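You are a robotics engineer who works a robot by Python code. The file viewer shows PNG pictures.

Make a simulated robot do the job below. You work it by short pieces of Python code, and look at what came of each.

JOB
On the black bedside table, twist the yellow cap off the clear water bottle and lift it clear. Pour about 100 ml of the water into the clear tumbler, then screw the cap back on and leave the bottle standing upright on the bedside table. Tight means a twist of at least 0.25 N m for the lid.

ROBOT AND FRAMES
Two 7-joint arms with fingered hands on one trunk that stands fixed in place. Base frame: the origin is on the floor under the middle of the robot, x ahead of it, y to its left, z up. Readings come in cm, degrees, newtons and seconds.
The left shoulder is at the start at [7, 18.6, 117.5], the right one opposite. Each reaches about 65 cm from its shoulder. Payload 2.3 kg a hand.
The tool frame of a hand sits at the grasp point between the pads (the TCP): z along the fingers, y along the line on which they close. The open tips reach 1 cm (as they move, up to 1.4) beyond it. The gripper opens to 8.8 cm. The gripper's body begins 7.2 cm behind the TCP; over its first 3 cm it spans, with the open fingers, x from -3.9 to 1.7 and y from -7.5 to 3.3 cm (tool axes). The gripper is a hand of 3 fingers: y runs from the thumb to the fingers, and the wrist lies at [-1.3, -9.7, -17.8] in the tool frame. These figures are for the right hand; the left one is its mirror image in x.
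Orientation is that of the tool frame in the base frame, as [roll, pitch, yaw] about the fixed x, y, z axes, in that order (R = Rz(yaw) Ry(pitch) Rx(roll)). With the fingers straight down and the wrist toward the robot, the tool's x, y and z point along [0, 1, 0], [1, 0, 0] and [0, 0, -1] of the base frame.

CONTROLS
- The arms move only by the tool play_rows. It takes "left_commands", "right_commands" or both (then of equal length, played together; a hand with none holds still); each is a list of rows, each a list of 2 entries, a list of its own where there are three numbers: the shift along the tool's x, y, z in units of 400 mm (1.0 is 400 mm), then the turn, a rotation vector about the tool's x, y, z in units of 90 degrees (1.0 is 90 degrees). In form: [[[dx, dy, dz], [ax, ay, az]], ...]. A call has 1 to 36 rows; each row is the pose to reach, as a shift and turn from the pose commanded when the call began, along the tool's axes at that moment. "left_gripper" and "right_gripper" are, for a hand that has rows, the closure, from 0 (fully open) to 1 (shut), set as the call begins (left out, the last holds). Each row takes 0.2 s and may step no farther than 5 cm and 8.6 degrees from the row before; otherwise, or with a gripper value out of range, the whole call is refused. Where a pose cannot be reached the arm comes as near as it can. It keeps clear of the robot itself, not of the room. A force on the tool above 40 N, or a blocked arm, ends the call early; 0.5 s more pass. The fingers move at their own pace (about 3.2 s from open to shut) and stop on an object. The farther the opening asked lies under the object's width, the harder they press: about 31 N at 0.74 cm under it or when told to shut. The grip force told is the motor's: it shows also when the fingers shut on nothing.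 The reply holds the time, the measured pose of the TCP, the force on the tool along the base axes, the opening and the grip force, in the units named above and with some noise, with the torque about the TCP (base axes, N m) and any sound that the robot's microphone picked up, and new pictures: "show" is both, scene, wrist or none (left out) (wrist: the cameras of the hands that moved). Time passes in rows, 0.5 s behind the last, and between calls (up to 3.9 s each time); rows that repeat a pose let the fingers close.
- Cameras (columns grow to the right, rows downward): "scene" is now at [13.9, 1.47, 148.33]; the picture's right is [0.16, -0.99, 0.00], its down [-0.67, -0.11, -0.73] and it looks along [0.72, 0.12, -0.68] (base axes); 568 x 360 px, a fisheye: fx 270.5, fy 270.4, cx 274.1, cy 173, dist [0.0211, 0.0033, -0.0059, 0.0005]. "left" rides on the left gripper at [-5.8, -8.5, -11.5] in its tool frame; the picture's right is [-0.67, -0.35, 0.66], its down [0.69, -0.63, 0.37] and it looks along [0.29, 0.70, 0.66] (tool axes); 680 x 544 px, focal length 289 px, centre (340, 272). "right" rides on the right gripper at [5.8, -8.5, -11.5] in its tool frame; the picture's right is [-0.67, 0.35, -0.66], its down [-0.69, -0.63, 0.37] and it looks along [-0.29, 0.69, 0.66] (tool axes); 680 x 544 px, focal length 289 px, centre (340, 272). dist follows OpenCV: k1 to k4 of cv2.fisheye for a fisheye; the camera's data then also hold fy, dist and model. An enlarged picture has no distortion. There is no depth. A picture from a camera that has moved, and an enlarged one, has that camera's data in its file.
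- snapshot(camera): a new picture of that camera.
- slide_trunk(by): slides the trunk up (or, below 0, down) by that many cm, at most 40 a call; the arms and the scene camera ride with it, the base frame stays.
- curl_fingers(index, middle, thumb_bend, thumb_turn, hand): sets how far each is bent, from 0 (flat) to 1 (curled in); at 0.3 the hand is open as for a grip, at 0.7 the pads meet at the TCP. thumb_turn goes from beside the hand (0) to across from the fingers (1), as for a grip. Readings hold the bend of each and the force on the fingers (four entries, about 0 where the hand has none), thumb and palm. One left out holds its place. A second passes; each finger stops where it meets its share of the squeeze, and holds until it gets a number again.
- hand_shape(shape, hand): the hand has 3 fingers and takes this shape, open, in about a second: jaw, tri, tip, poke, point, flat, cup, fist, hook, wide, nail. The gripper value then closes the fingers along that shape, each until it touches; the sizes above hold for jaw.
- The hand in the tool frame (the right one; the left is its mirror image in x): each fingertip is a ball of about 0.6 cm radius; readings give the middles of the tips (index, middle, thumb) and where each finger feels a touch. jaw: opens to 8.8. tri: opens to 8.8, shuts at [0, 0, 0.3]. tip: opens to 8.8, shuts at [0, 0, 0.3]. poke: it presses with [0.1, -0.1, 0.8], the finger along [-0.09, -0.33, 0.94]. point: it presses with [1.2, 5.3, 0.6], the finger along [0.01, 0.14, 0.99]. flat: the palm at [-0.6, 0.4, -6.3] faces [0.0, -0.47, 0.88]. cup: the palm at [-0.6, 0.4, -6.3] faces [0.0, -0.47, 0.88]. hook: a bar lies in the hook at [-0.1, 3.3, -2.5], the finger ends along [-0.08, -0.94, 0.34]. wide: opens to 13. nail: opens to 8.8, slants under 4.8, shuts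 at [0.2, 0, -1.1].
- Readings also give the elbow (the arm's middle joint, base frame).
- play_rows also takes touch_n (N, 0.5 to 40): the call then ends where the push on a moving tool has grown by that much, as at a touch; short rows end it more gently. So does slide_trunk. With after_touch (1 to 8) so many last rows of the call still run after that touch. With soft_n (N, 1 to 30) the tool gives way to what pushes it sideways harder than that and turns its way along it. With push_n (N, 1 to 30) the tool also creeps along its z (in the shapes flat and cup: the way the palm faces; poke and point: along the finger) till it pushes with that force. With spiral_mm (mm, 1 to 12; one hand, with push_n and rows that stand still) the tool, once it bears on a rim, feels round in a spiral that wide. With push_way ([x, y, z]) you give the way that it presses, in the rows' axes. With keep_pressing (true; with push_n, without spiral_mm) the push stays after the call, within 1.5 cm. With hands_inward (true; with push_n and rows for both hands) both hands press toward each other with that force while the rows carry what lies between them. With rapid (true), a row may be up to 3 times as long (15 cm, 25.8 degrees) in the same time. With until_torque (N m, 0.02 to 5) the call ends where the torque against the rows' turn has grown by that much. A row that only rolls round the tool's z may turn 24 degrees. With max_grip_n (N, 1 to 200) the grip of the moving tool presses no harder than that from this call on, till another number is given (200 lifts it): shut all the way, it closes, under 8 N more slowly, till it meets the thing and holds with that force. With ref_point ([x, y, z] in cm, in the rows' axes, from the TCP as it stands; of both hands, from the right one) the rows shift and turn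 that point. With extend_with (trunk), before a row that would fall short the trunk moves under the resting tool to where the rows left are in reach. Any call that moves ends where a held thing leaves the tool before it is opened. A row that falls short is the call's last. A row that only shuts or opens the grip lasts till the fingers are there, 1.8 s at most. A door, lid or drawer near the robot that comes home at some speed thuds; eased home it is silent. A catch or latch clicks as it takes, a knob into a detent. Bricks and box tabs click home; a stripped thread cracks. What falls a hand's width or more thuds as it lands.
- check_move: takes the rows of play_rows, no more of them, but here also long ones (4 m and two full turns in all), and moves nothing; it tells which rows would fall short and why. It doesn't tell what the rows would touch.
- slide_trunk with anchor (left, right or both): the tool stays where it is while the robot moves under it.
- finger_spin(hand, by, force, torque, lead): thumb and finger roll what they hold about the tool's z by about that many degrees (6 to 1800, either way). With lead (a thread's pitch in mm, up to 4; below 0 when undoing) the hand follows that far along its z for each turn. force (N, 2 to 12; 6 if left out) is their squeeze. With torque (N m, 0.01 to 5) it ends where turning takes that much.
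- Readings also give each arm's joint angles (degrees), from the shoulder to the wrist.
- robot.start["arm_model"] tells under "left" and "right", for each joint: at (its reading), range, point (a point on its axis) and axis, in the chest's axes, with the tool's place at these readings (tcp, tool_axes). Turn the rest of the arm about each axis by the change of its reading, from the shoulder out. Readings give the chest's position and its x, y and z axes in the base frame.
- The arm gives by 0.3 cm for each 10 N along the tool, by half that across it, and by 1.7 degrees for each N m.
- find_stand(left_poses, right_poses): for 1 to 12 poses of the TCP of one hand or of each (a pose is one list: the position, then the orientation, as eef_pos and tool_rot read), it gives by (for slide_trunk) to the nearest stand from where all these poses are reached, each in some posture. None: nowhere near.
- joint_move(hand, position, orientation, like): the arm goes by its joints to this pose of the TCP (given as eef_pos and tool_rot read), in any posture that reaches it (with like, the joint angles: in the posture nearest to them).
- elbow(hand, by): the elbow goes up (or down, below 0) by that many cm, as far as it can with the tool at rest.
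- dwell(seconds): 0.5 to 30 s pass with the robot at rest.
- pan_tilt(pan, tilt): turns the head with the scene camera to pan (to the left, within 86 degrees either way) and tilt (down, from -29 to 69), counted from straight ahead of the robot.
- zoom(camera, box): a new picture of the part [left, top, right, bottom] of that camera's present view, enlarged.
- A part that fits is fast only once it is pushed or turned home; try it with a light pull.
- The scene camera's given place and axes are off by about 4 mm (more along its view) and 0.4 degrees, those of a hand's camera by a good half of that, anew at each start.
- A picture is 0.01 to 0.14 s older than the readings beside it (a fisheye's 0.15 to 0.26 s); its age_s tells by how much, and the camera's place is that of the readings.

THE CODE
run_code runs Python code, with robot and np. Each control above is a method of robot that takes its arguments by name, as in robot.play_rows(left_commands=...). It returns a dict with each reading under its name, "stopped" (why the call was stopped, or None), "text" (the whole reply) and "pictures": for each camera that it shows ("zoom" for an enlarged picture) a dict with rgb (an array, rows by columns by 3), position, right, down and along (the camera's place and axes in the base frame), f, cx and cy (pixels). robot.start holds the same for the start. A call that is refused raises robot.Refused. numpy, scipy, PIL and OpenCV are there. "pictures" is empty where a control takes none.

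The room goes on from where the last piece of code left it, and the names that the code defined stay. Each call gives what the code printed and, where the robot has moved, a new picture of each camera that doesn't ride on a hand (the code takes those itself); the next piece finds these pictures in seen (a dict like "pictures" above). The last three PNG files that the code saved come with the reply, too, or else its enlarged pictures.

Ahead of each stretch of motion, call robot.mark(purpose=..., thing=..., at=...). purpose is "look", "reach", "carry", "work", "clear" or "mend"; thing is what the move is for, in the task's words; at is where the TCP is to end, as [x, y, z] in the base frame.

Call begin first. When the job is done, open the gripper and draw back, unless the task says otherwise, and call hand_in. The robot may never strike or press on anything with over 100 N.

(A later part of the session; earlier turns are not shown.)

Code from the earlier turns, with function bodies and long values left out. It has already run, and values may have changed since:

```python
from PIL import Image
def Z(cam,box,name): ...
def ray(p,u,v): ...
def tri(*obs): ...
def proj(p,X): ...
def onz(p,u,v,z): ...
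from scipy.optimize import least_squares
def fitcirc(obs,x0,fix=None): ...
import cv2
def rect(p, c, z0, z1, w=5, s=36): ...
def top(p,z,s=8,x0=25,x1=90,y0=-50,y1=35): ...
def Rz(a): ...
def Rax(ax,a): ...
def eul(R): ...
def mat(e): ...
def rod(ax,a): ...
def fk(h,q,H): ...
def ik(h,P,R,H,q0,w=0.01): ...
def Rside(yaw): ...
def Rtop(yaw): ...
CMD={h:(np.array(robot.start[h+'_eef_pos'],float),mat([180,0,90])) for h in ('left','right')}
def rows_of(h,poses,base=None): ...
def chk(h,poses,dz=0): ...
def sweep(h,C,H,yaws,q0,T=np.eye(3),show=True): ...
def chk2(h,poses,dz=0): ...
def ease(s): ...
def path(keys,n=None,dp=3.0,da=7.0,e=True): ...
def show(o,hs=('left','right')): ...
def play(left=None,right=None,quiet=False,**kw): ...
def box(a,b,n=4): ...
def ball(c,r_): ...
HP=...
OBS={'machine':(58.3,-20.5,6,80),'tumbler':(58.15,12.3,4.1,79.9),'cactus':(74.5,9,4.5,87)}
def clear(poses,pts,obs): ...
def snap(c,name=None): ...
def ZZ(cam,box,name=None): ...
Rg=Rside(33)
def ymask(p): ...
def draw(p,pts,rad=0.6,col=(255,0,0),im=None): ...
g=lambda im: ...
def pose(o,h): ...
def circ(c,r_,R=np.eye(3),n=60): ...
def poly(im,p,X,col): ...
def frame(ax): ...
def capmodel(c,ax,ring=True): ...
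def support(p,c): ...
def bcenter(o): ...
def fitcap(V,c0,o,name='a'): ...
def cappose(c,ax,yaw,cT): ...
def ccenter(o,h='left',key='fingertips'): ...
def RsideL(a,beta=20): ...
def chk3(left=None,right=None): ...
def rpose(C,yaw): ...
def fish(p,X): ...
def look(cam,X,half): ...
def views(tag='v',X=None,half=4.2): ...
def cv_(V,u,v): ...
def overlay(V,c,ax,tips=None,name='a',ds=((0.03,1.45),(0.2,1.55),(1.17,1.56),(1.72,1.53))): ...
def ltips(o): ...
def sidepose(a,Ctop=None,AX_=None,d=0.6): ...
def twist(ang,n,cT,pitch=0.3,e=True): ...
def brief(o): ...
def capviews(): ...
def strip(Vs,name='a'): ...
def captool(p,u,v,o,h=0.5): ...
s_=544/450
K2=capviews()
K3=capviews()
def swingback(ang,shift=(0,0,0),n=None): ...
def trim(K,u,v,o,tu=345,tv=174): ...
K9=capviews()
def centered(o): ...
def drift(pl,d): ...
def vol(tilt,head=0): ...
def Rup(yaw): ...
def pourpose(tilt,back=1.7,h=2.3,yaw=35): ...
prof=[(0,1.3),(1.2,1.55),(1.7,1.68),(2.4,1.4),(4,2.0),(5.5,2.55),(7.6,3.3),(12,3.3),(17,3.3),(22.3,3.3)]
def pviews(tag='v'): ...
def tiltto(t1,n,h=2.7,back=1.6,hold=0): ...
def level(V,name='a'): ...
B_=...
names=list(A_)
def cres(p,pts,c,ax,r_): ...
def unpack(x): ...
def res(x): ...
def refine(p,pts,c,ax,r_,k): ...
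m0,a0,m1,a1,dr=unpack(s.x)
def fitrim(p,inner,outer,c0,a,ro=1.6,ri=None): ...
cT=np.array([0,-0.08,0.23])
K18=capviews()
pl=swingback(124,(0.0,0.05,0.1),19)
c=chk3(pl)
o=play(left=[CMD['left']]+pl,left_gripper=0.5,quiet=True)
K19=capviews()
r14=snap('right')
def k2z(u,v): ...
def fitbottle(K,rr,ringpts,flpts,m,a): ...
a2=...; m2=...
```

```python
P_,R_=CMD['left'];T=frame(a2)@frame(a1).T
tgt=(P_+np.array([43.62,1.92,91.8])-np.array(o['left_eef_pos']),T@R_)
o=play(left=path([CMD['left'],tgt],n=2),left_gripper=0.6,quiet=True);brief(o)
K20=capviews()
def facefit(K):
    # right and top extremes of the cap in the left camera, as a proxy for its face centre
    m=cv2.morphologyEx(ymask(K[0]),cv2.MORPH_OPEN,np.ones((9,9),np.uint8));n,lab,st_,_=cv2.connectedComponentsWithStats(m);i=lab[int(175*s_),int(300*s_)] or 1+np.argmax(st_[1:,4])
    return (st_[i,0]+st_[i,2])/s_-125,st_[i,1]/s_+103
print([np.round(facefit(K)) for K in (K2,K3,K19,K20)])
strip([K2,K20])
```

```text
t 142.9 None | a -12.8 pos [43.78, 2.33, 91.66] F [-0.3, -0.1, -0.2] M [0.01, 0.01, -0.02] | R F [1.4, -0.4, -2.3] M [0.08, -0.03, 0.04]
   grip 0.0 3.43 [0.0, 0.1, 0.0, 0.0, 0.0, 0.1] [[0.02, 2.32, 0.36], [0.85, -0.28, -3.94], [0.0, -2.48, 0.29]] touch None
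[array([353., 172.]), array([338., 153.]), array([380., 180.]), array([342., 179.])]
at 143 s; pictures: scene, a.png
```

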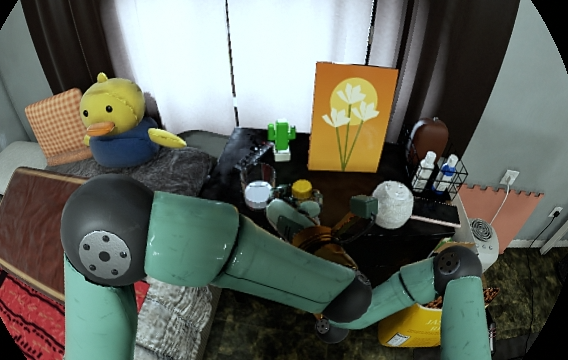

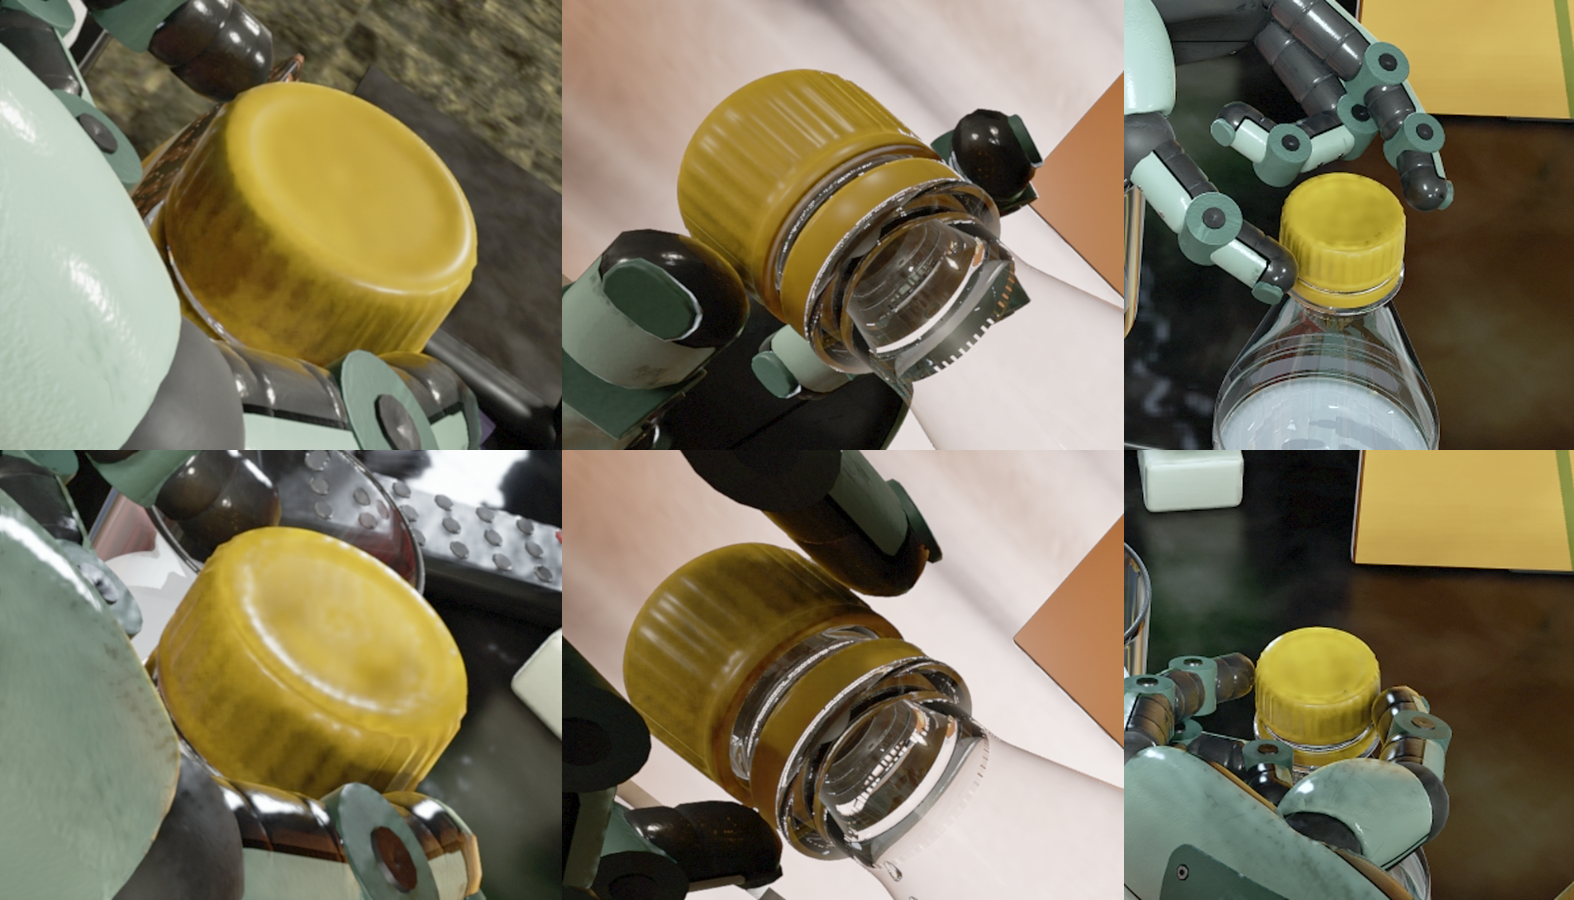

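```python
o=play(left=[CMD['left']],left_gripper=0.815,quiet=True);brief(o);show(o,['right'])
K21=capviews()
if centered(o):
    t=np.array([o['left_touch'][0],o['left_touch'][2]]);cT=np.array([0,-0.05,0.22])
    pl=drift(twist(-122,22,cT),(-0.05,0,-0.08));c=chk3(pl);print(c)
    o=play(left=pl,until_torque=0.2,quiet=True);brief(o)
K22=capviews();strip([K21,K22])
```

```text
t 144.0 None | a -12.7 pos [43.78, 2.32, 91.65] F [-0.6, -1.4, -0.4] M [0.03, -0.02, 0.0] | R F [-0.1, -0.3, -3.1] M [0.0, -0.07, -0.02]
   grip 29.1 2.18 [30.2, 0.0, 0.1, 0.0, 30.5, 0.1] [[0.0, 1.67, 0.23], [0.85, -0.28, -4.38], [-0.01, -1.9, 0.19]] touch [[0.03, 1.51, 0.36], None, [-0.01, -1.58, 0.24]]
   * left_mean force [0.08, -0.25, -0.13]
   * right_mean force [0.19, 0.01, -3.1]
t 144.0 stopped None
right eef_pos=[45.43, 3.21, 78.81] tool_rot=[-72.1, -87.6, -52.8] wrist_force=[-0.1, -0.3, -3.1] moment=[0.0, -0.07, -0.02] opening=3.4 gripper_force=30.9 bend=[0.58, 0.59, 0.5, 1.0] finger forces=[39.6, 23.9, 0.1, 0.0, 61.1, 0.0] fingertips=[[0.5, 2.07, 0.18], [-1.14, 1.71, 0.46], [-0.48, -2.91, 0.05]] joint angles=[97.7, 7.5, 42.1, 115.5, -13.1, 92.0, 47.4]
  * left_mean force [0.08, -0.25, -0.13]
  * left_touch [[0.03, 1.51, 0.36], None, [-0.01, -1.58, 0.24]]
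  * right_mean force [0.19, 0.01, -3.1]
  * right_touch [[0.51, 2.79, -1.61], [-1.29, 2.74, -1.37], [-0.29, -3.3, -2.37]]
  * left joints allow a turn about the tool's z of [30.0, -220.0]
every row is in reach
t 148.9 None | a -132.3 pos [44.38, 2.57, 91.5] F [-1.8, -0.3, 5.8] M [-0.03, -0.01, 0.08] | R F [1.1, 0.7, -8.2] M [0.12, 0.12, -0.04]
   grip 23.7 2.19 [22.8, 0.0, 0.0, 0.0, 24.0, 0.0] [[0.0, 1.67, 0.23], [0.78, -0.22, -4.92], [-0.13, -2.06, 0.2]] touch [[-0.06, 1.41, 0.34], None, [-0.15, -1.72, 0.22]]
at 149 s; pictures: scene, a.png
```

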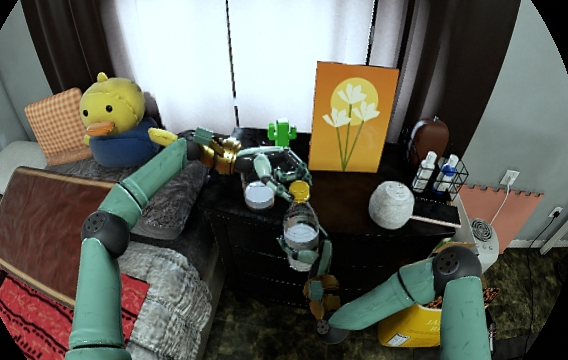

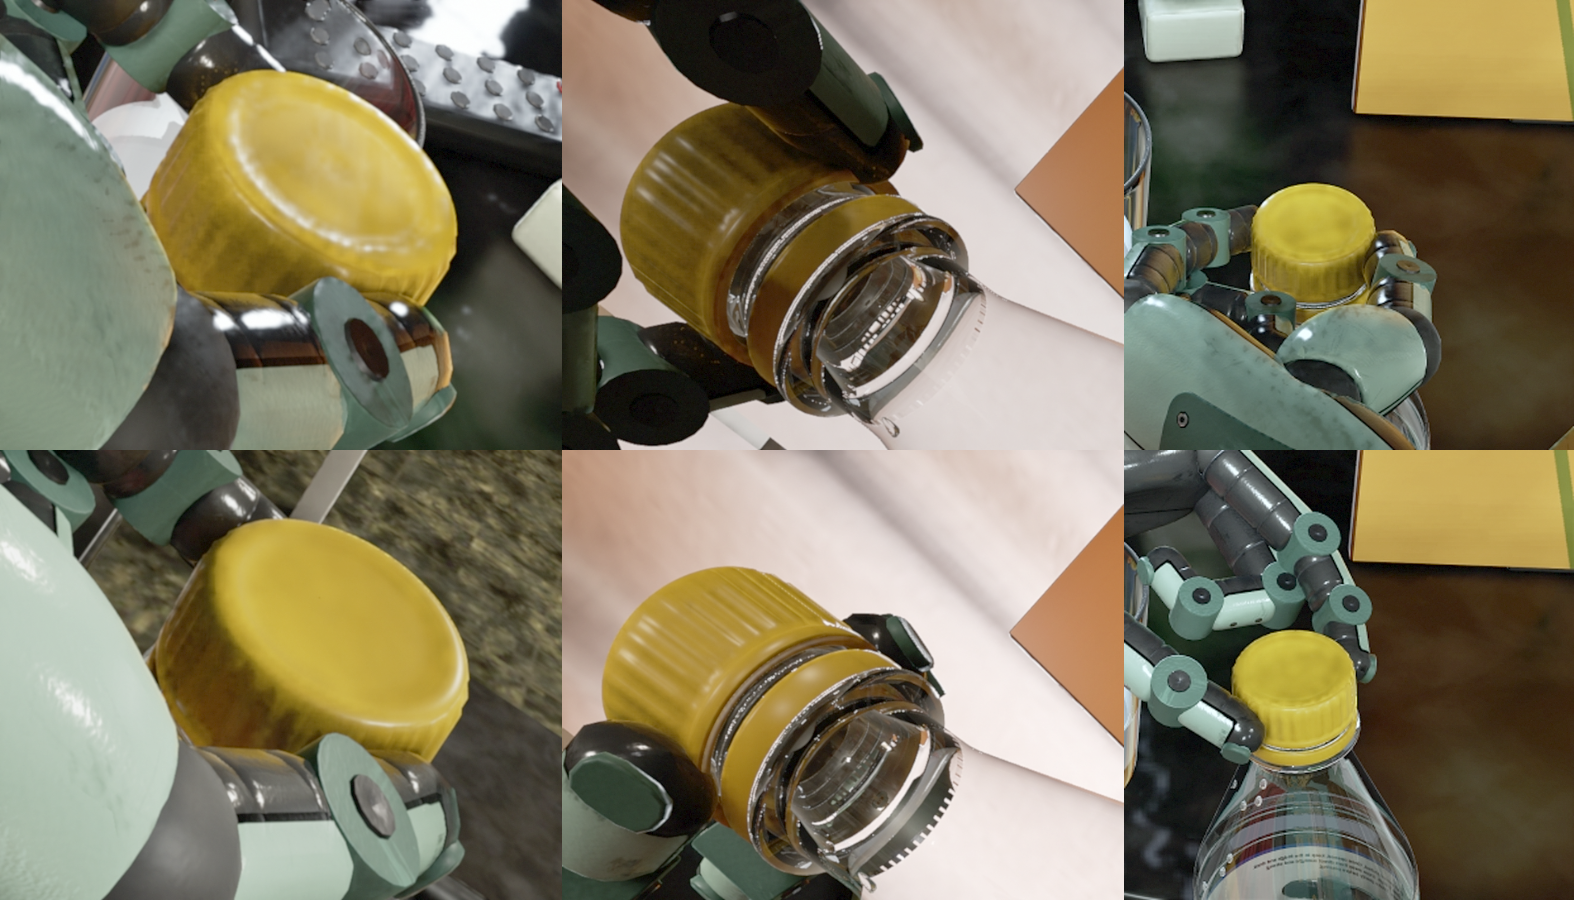

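```python
def rturn(ang,n,o):
    PL,RL=pose(o,'left');c=PL+RL@np.array([0,-0.12,0.25]);PR,RR=pose(o,'right');b=PR+RR@np.array([0,-0.15,-2.8]);ax=(c-b)/np.linalg.norm(c-b)
    P,R=CMD['right'];b=b+(P-PR)
    return [(b+Rax(ax,ang*i/n)@(P-b),Rax(ax,ang*i/n)@R) for i in range(1,n+1)]
pr=rturn(42,14,o);P_,R_=CMD['left'];pl=[(P_+np.array([-0.12,-0.05,0.15]),R_)]*len(pr)
c=chk3(pl,pr);print(c)
if c.startswith('every'):
    robot.mark(purpose='work',thing='yellow cap',at=pl[-1][0].tolist())
    o=play(left=pl,right=pr,left_gripper=0.85,until_torque=0.24,quiet=True);brief(o);show(o,['right'])
    K23=capviews();strip([K3,K23])
```

```text
every row is in reach
t 151.1 stopped in row 7 (right hand): the torque grew by the amount asked; the commanded pose is now the measured one | a -131.6 pos [44.22, 2.42, 91.61] F [0.9, -0.4, -0.3] M [0.01, 0.05, 0.09] | R F [-2.0, 0.9, -3.4] M [-0.09, -0.17, -0.05]
   grip 31.0 2.05 [28.0, 0.0, 0.0, 0.1, 28.4, 0.1] [[0.0, 1.67, 0.23], [0.78, -0.22, -4.92], [-0.01, -1.93, 0.13]] touch [[-0.04, 1.43, 0.28], None, [-0.05, -1.68, 0.25]]
   * stopped in row 7 (right hand) the torque grew by the amount asked; the commanded pose is now the measured one
t 151.1 stopped stopped in row 7 (right hand): the torque grew by the amount asked; the commanded pose is now the measured one
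right eef_pos=[44.68, 3.76, 78.69] tool_rot=[-92.9, -85.4, -15.6] wrist_force=[-2.0, 0.9, -3.4] moment=[-0.09, -0.17, -0.05] opening=3.38 gripper_force=31.2 bend=[0.56, 0.6, 0.5, 1.0] finger forces=[35.6, 21.8, 0.0, 0.1, 55.0, 0.0] fingertips=[[0.95, 2.1, 0.25], [-0.96, 1.63, 0.46], [-0.14, -2.99, 0.2]] joint angles=[103.6, 14.5, 34.9, 115.6, -29.8, 73.0, 57.4]
  * left_touch [[-0.04, 1.43, 0.28], None, [-0.05, -1.68, 0.25]]
  * right_touch [[1.08, 2.69, -1.6], [-1.0, 2.9, -1.41], [-0.04, -3.33, -2.38]]
  * left joints allow a turn about the tool's z of [30.0, -60.0]
  * right joints allow a turn about the tool's z of [200.0, -230.0]
  * stopped in row 7 (right hand) the torque grew by the amount asked; the commanded pose is now the measured one
at 151 s; pictures: scene, a.png
```

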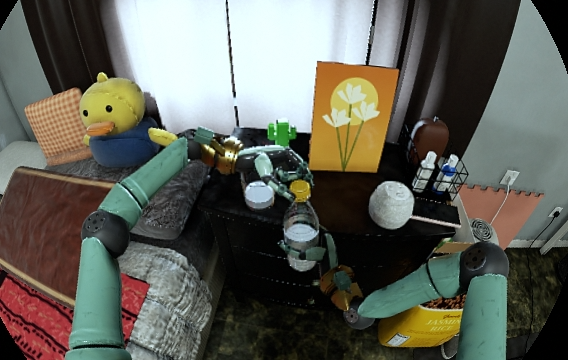

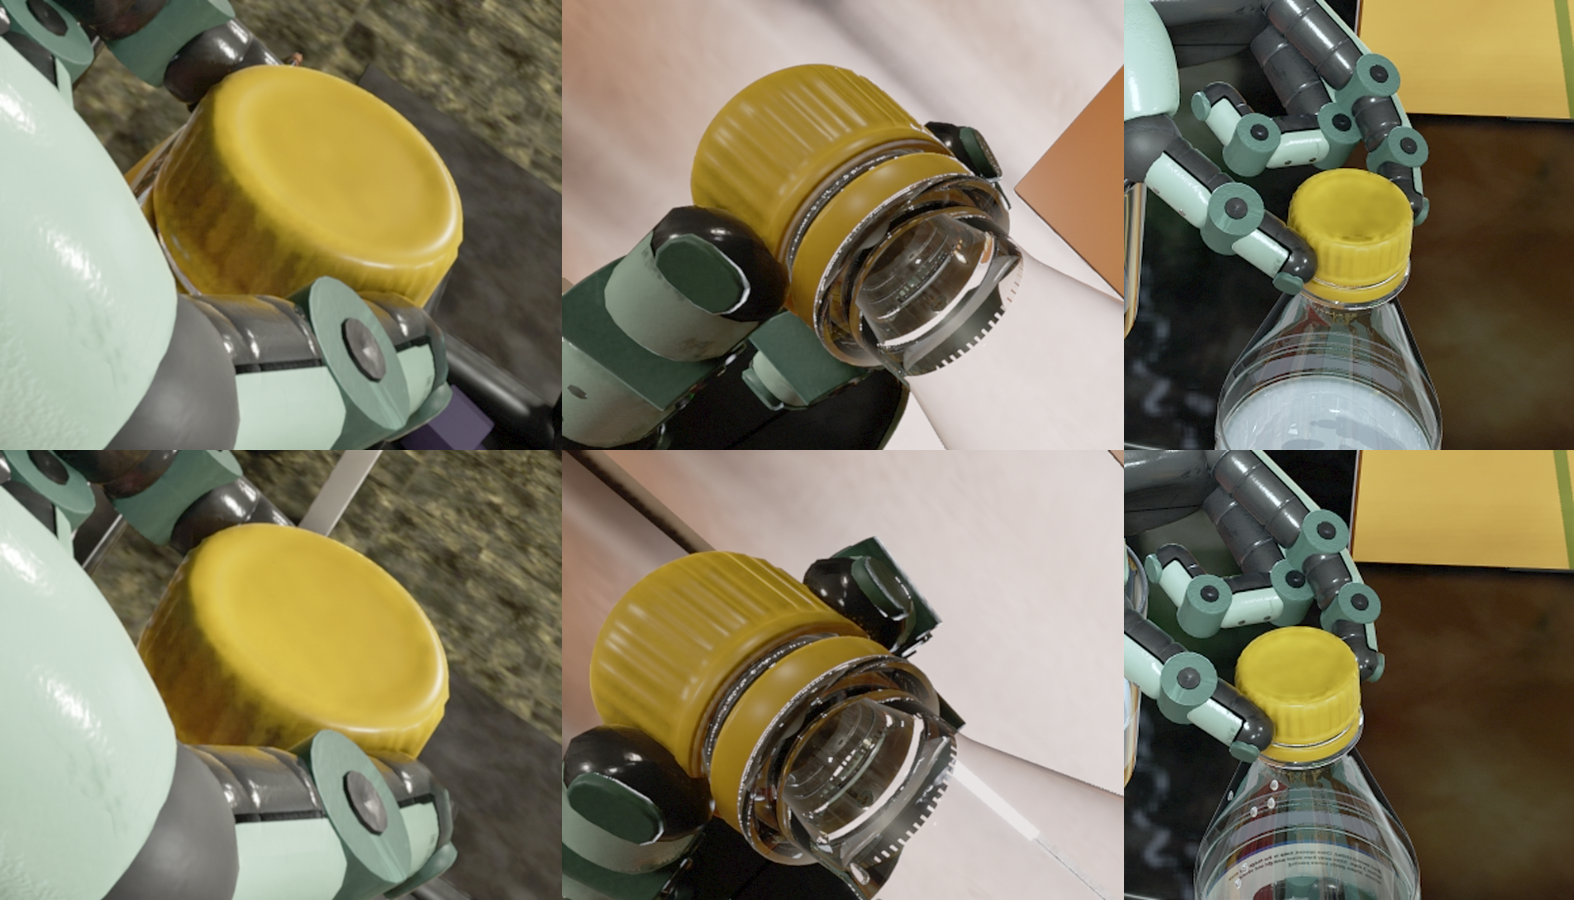

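```python
pr=rturn(9,4,o)
o=play(right=pr,until_torque=0.42,quiet=True);brief(o)
K24=capviews();strip([K23,K24])
```

```text
t 152.4 None | a -131.3 pos [44.27, 2.39, 91.59] F [0.3, -1.7, -0.4] M [0.03, 0.03, 0.31] | R F [-0.1, 1.3, -3.2] M [-0.04, -0.05, -0.27]
   grip 30.9 2.05 [27.3, 0.0, 0.0, 0.0, 30.3, 0.0] [[0.02, 1.58, 0.3], [0.78, -0.22, -4.92], [-0.04, -1.83, 0.2]] touch [[0.02, 1.42, 0.15], None, [-0.09, -1.71, 0.06]]
at 152 s; pictures: scene, a.png
```

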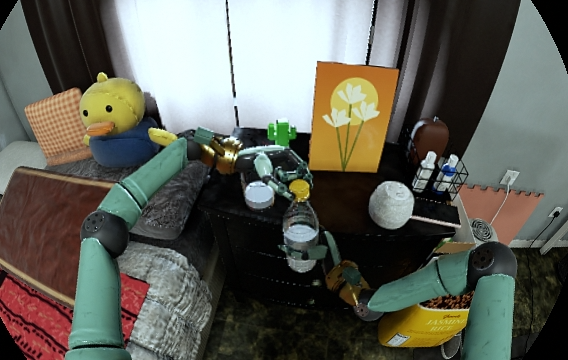

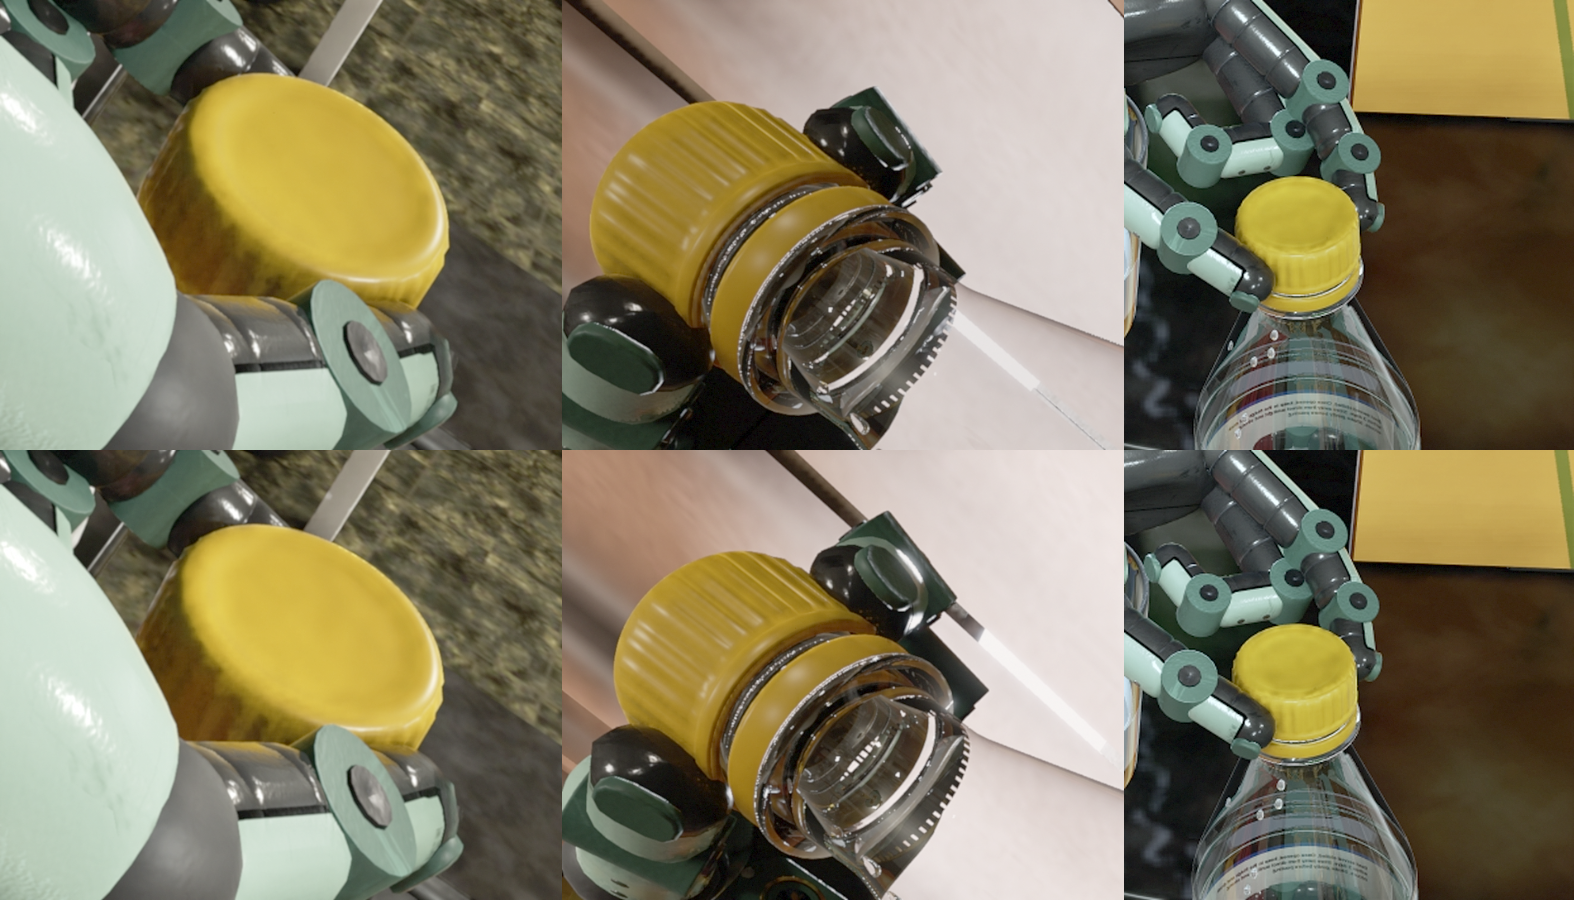

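```python
pr=rturn(6,3,o)
o=play(right=pr,quiet=True);brief(o);show(o,['right'])
K25=capviews();strip([K24,K25]);r15=snap('right','r9')
```

```text
t 153.4 None | a -131.2 pos [44.32, 2.45, 91.68] F [-0.4, -1.3, -0.8] M [0.0, 0.0, 0.33] | R F [0.5, 1.3, -2.3] M [-0.07, -0.05, -0.36]
   grip 30.9 2.05 [27.8, 0.0, 0.0, 0.0, 30.6, 0.1] [[0.02, 1.58, 0.3], [0.78, -0.22, -4.92], [-0.04, -1.83, 0.2]] touch [[0.03, 1.43, 0.18], None, [0.03, -1.7, -0.05]]
t 153.4 stopped None
right eef_pos=[44.1, 3.73, 78.61] tool_rot=[-93.1, -83.9, -0.8] wrist_force=[0.5, 1.3, -2.3] moment=[-0.07, -0.05, -0.36] opening=3.4 gripper_force=30.9 bend=[0.57, 0.6, 0.5, 1.0] finger forces=[37.9, 20.1, 0.1, 0.0, 56.3, 0.0] fingertips=[[0.85, 2.16, 0.2], [-1.09, 1.6, 0.41], [-0.07, -2.92, 0.17]] joint angles=[106.2, 19.2, 30.8, 109.7, -51.0, 58.2, 72.6]
  * left_touch [[0.03, 1.43, 0.18], None, [0.03, -1.7, -0.05]]
  * right_touch [[0.96, 2.7, -1.5], [-1.07, 2.78, -1.46], [0.07, -3.39, -2.41]]
  * right joints allow a turn about the tool's z of [140.0, -90.0]
at 153 s; pictures: scene, a.png, r9.png
```

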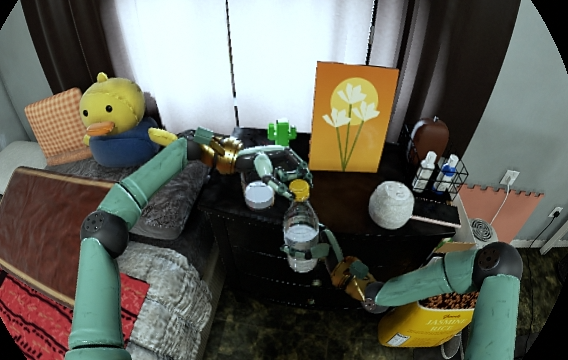

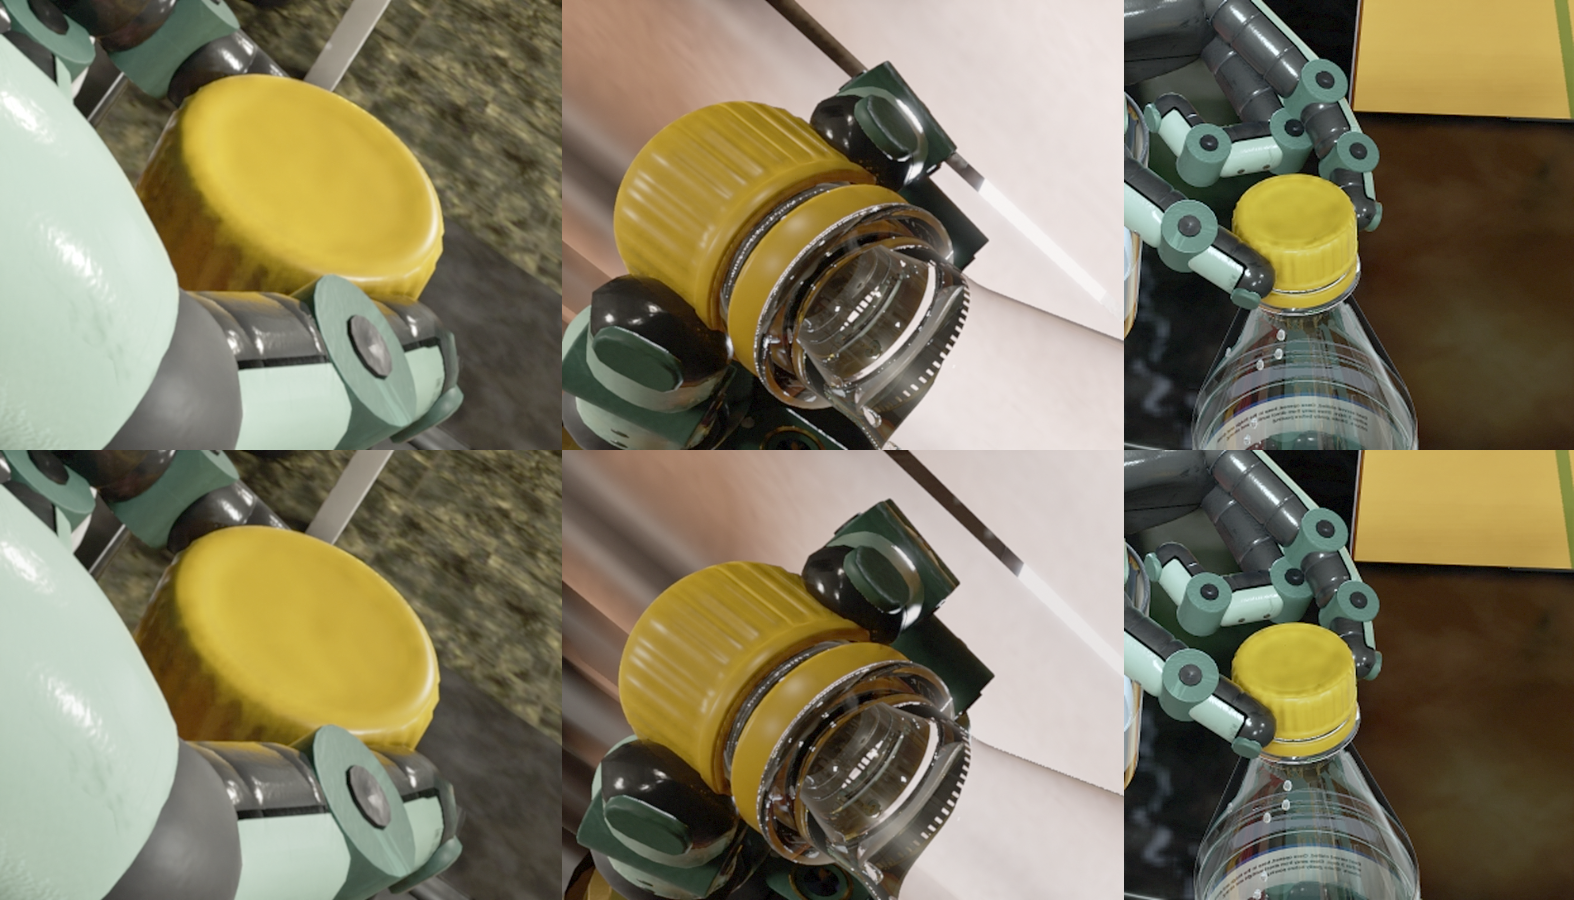

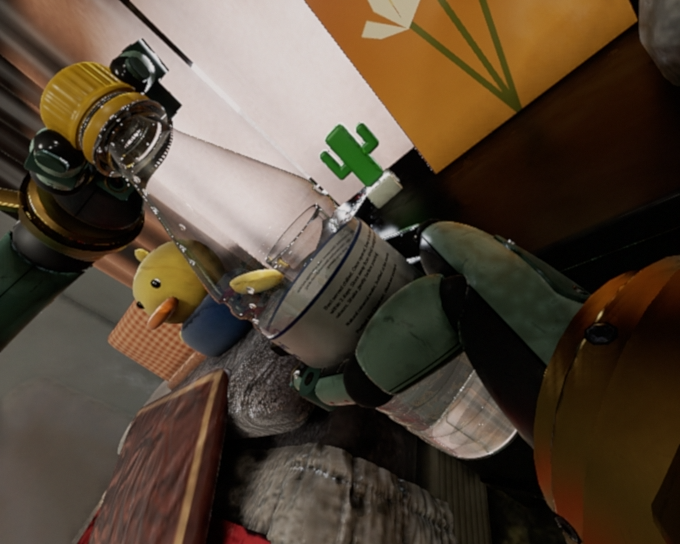

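```python
P_,R_=CMD['left']
end=(np.array([42,20,98.]),RsideL(-75))
pl=[CMD['left']]+path([CMD['left'],(P_+[0.3,1.8,3.0],Rz(10)@R_),end],dp=2.6,da=6.5)
c=chk3(pl);print(len(pl),c)
if c.startswith('every'):
    robot.mark(purpose='clear',thing='yellow cap',at=end[0].tolist())
    o=play(left=pl[:1],left_gripper=0.45,quiet=True);brief(o)
    o=play(left=pl[1:]);show(o,['right'])
s8=look('scene',[44,1.5,81],12);l8=look('left',[44,1.5,84],14);r8=snap('right')
Image.fromarray(np.hstack([rect(p,[44.1,1.5],64,96,s=30) for p in (s8,l8,r8)])).save('b.png')
print([p['position'] for p in (s8,l8,r8)])
```

```text
12 every row is in reach
t 155.6 None | a -131.7 pos [44.1, 2.22, 91.67] F [-0.1, 1.0, 0.0] M [0.01, 0.01, 0.0] | R F [1.6, 1.0, -3.9] M [0.11, -0.05, -0.04]
   grip 0.0 4.95 [0.0, 0.1, 0.0, 0.0, 0.0, 0.0] [[-0.03, 2.99, 0.28], [0.84, -0.29, -4.02], [0.05, -3.1, 0.34]] touch None
   * left_mean force [-0.01, -0.24, -0.18]
   * right_mean force [0.22, 0.16, -2.95]
t 158.4 stopped None
left eef_pos=[41.88, 19.96, 98.22] tool_rot=[179.5, 69.9, 104.4] wrist_force=[-1.1, -0.2, 0.5] moment=[0.02, 0.01, 0.0] opening=4.95 gripper_force=0.0 bend=[0.48, 0.93, 0.46, 1.0] finger forces=[0.0, 0.0, 0.1, 0.0, 0.0, 0.0] fingertips=[[-0.03, 2.99, 0.28], [0.84, -0.29, -4.02], [0.05, -3.1, 0.34]] joint angles=[152.0, 86.3, 55.4, 113.5, -64.3, -39.7, 66.8]
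  * right_touch [[1.02, 2.72, -1.64], [-1.1, 2.82, -1.41], [0.0, -3.33, -2.38]]
  * left joints allow a turn about the tool's z of [20.0, -110.0]
t 158.4 stopped None
right eef_pos=[44.01, 3.8, 78.88] tool_rot=[-91.7, -83.9, -1.6] wrist_force=[-0.4, 0.3, -3.0] moment=[0.04, 0.0, 0.01] opening=3.4 gripper_force=31.2 bend=[0.57, 0.6, 0.5, 1.0] finger forces=[38.0, 22.7, 0.1, 0.0, 57.8, 0.0] fingertips=[[0.85, 2.16, 0.2], [-1.09, 1.6, 0.41], [-0.16, -2.96, 0.05]] joint angles=[105.8, 19.3, 30.8, 108.7, -52.4, 57.7, 74.1]
  * right_touch [[1.02, 2.72, -1.64], [-1.1, 2.82, -1.41], [0.0, -3.33, -2.38]]
  * left joints allow a turn about the tool's z of [20.0, -110.0]
[array([ 13.9 ,   1.59, 122.79]), array([ 31.29,  26.3 , 107.6 ]), array([35.38, -7.11, 85.64])]
at 158 s; pictures: scene, b.png
```

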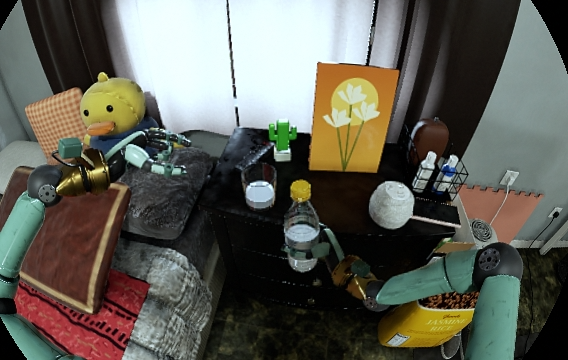

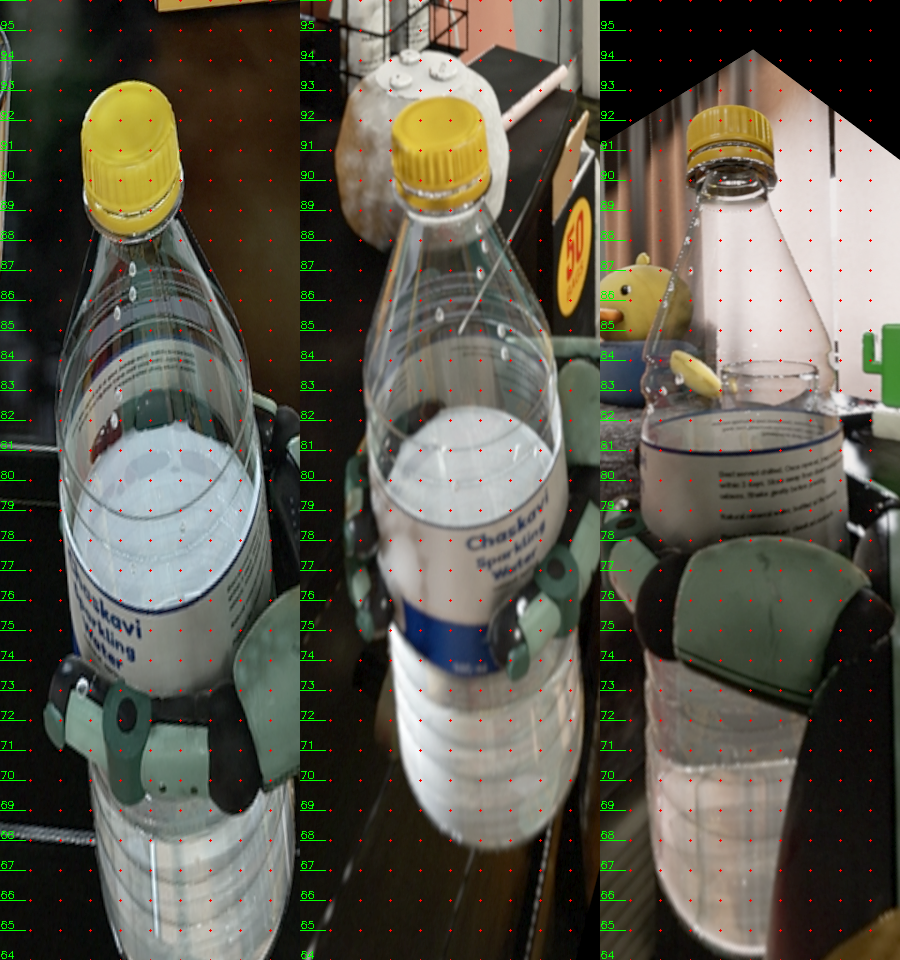

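```python
PR,RR=pose(o,'right');AXn=np.array([0.04,0.106,1]);AXn/=np.linalg.norm(AXn)
axR=RR.T@AXn;capR=RR.T@(np.array([44.2,2.2,91.8])-PR);print(axR,capR)
BP=np.vstack([circ(capR-axR*(d+0.15),r_,Rup(0).T,24) for d,r_ in prof])
PUT=np.array([63.2,-4.3,92.95])
keys=[CMD['right'],rpose([47,0.5,95.8],72),rpose([58,-2.8,95.8],42),rpose(PUT+[0,0,1.3],33)]
pr=path(keys,dp=1.8,da=5)
c=chk3(right=pr+[rpose(PUT-[0,0,1],33)]);print(len(pr),c,clear(pr,np.vstack([HP,BP]),OBS))
if c.startswith('every'):
    robot.mark(purpose='carry',thing='clear water bottle',at=rpose(PUT,33)[0].tolist())
    o=play(right=pr)
s8=look('scene',PUT-[0,0,10],12);l8=look('left',PUT-[0,0,10],14);r8=snap('right')
Image.fromarray(np.hstack([rect(p,PUT[:2],66,98,s=30) for p in (s8,l8,r8)])).save('b.png')
```

```text
[ 0.99192646 -0.07213348  0.10430085] [12.87177585 -1.09186787 -1.62717888]
17 every row is in reach {'machine': 3.5, 'tumbler': 4.9, 'cactus': 8.3, 'table': 1.3, 'picture': 1.5}
t 163.1 stopped None
right eef_pos=[65.87, -2.86, 81.98] tool_rot=[-32.6, -82.3, -114.0] wrist_force=[-0.2, 0.0, -3.0] moment=[-0.01, -0.1, -0.03] opening=3.4 gripper_force=30.8 bend=[0.57, 0.6, 0.5, 1.0] finger forces=[37.9, 22.6, 0.0, 0.1, 57.7, 0.0] fingertips=[[0.85, 2.16, 0.2], [-1.09, 1.6, 0.41], [-0.16, -2.96, 0.05]] joint angles=[87.9, -5.0, 44.1, 43.6, 3.5, 53.4, 50.8]
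  * right_touch [[0.94, 2.68, -1.64], [-1.14, 2.85, -1.35], [-0.03, -3.31, -2.39]]
  * right joints allow a turn about the tool's z of [60.0, -20.0]
at 163 s; pictures: scene, b.png
```

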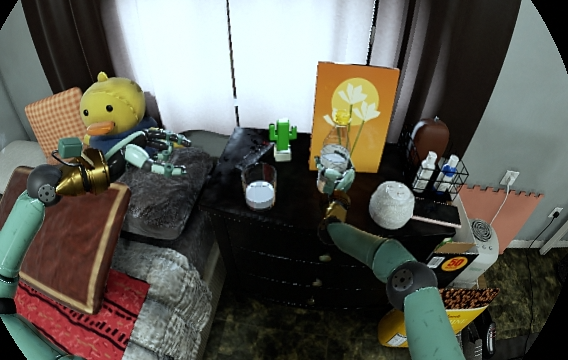

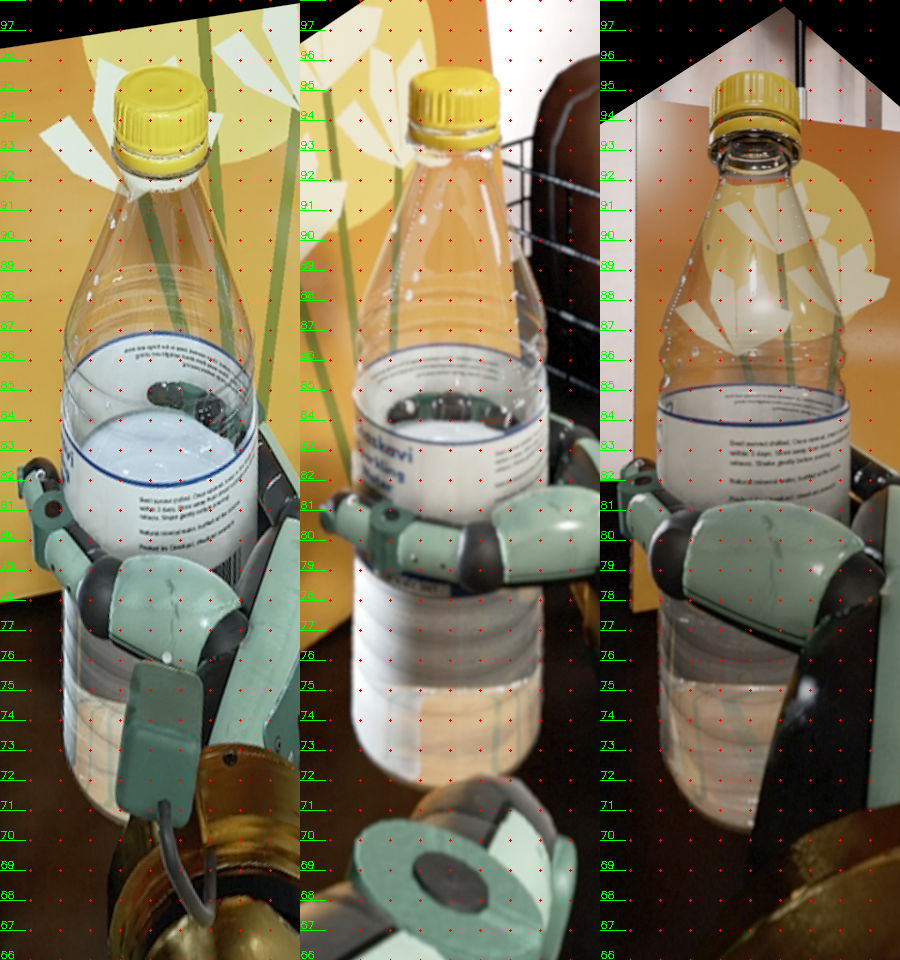

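```python
print(CMD['right'][0],o['chest position'])
P_,R_=CMD['right']
pr=[(P_-[0,0,d],R_) for d in (0.45,0.9,1.3,1.55,1.75,1.95,2.15,2.35,2.55,2.75)]
o=play(right=pr,touch_n=3.0)
s8=look('scene',PUT-[0,0,10],12);l8=look('left',PUT-[0,0,10],14);r8=snap('right')
Image.fromarray(np.hstack([rect(p,PUT[:2],66,98,s=30) for p in (s8,l8,r8)])).save('b.png')
```

```text
[65.77739724 -2.82495658 81.57310092] [0.48, 0.17, 92.07]
t 164.6 stopped stopped in row 5 (right hand): the force on the tool changed by as much as was asked; the commanded pose now lies on the row's line, as far along as the tool got
right eef_pos=[65.86, -3.0, 80.18] tool_rot=[-33.5, -82.4, -113.0] wrist_force=[0.1, 0.2, -3.7] moment=[0.07, -0.06, 0.01] opening=3.4 gripper_force=31.3 bend=[0.57, 0.6, 0.5, 1.0] finger forces=[37.9, 22.5, 0.1, 0.0, 57.7, 0.0] fingertips=[[0.85, 2.16, 0.2], [-1.09, 1.6, 0.41], [-0.16, -2.96, 0.05]] joint angles=[84.2, -6.5, 43.1, 38.7, 2.0, 52.0, 52.4]
  * right_touch [[1.08, 2.7, -1.65], [-1.02, 2.78, -1.4], [0.0, -3.28, -2.38]]
  * right joints allow a turn about the tool's z of [60.0, -10.0]
  * stopped in row 5 (right hand) the force on the tool changed by as much as was asked; the commanded pose now lies on the row's line, as far along as the tool got
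at 165 s; pictures: scene, b.png
```

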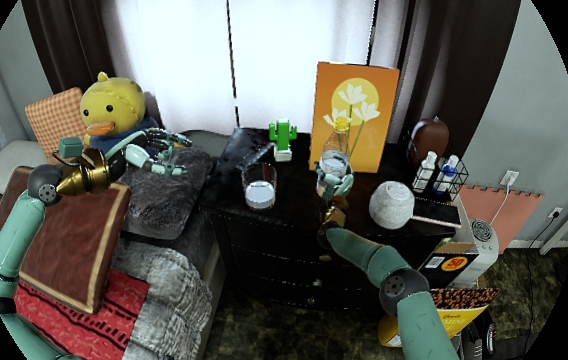

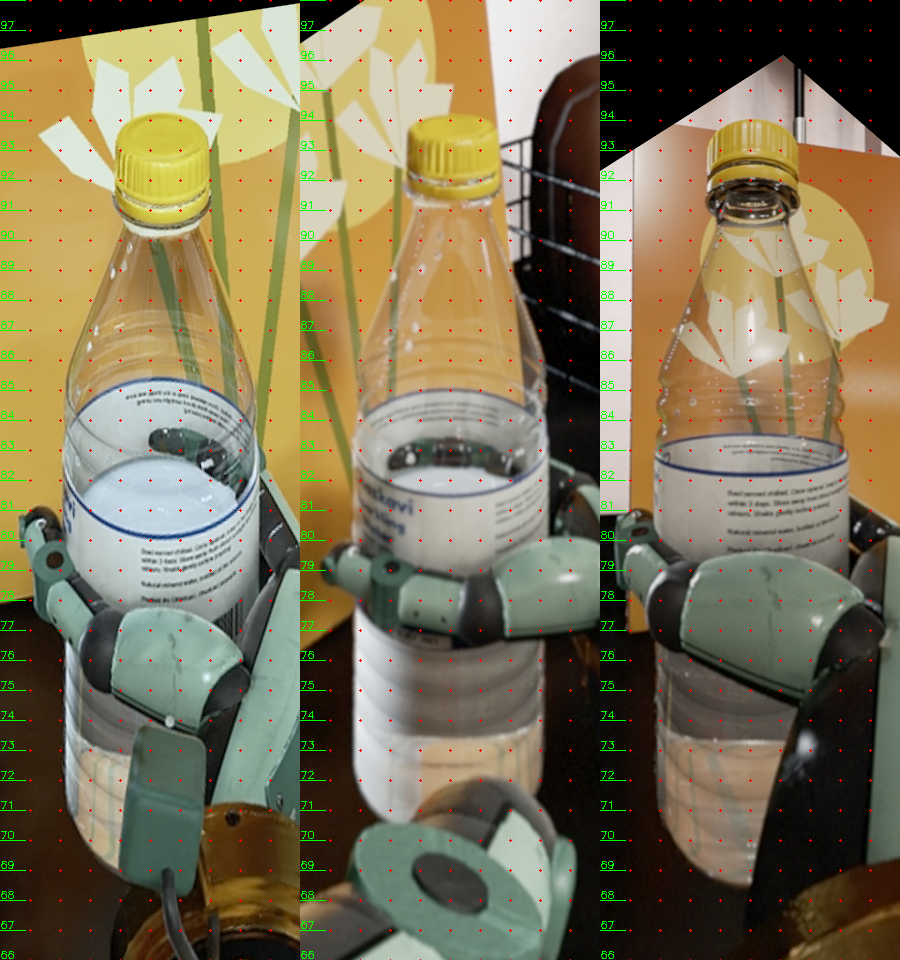

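```python
P_,R_=CMD['right']
pr=[(P_-[0,0,d],R_) for d in (0.12,0.24,0.36,0.48,0.48,0.48)]
o=play(right=pr,touch_n=4.5)
```

```text
t 165.8 stopped stopped in row 3 (right hand): the force on the tool changed by as much as was asked; the commanded pose now lies on the row's line, as far along as the tool got
right eef_pos=[65.83, -2.99, 80.16] tool_rot=[-34.0, -82.6, -112.6] wrist_force=[1.0, 0.1, 0.3] moment=[-0.03, -0.02, 0.01] opening=3.4 gripper_force=30.8 bend=[0.57, 0.6, 0.5, 1.0] finger forces=[38.0, 22.5, 0.0, 0.1, 57.5, 0.0] fingertips=[[0.85, 2.16, 0.2], [-1.09, 1.6, 0.41], [-0.1, -3.01, 0.08]] joint angles=[84.0, -6.6, 43.0, 38.3, 1.9, 51.8, 52.4]
  * right_touch [[1.0, 2.74, -1.69], [-1.1, 2.81, -1.41], [0.01, -3.28, -2.34]]
  * right joints allow a turn about the tool's z of [60.0, -10.0]
  * stopped in row 3 (right hand) the force on the tool changed by as much as was asked; the commanded pose now lies on the row's line, as far along as the tool got
at 166 s; pictures: scene
```

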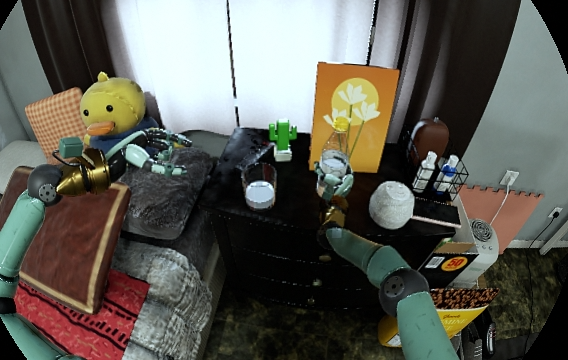

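```python
P_,R_=CMD['right'];d=-0.5*Rg[:,2]-0.25*Rg[:,1]
pr=[(P_+d*s,R_) for s in (0,0,0.1,0.25,0.45,0.65,0.8,0.9,1)]
robot.mark(purpose='clear',thing='clear water bottle',at=[48,-12,88])
o=play(right=pr,right_gripper=0.0)
s5=ZZ('scene',[290,110,400,220],'s5');r5=snap('right','r5')
```

```text
t 169.7 stopped None
right eef_pos=[64.95, -2.97, 80.32] tool_rot=[-33.3, -82.4, -113.3] wrist_force=[0.6, 0.7, 0.1] moment=[-0.03, 0.0, 0.02] opening=7.92 gripper_force=0.0 bend=[0.3, 0.3, 0.37, 0.97] finger forces=[0.1, 0.1, 0.0, 0.0, 0.1, 0.0] fingertips=[[0.61, 4.98, 0.16], [-0.95, 5.04, 0.34], [0.0, -5.0, 0.15]] joint angles=[85.9, -5.0, 43.2, 44.3, 2.0, 55.3, 52.6]
  * right joints allow a turn about the tool's z of [70.0, -20.0]
at 170 s; pictures: scene, s5.png, r5.png
```

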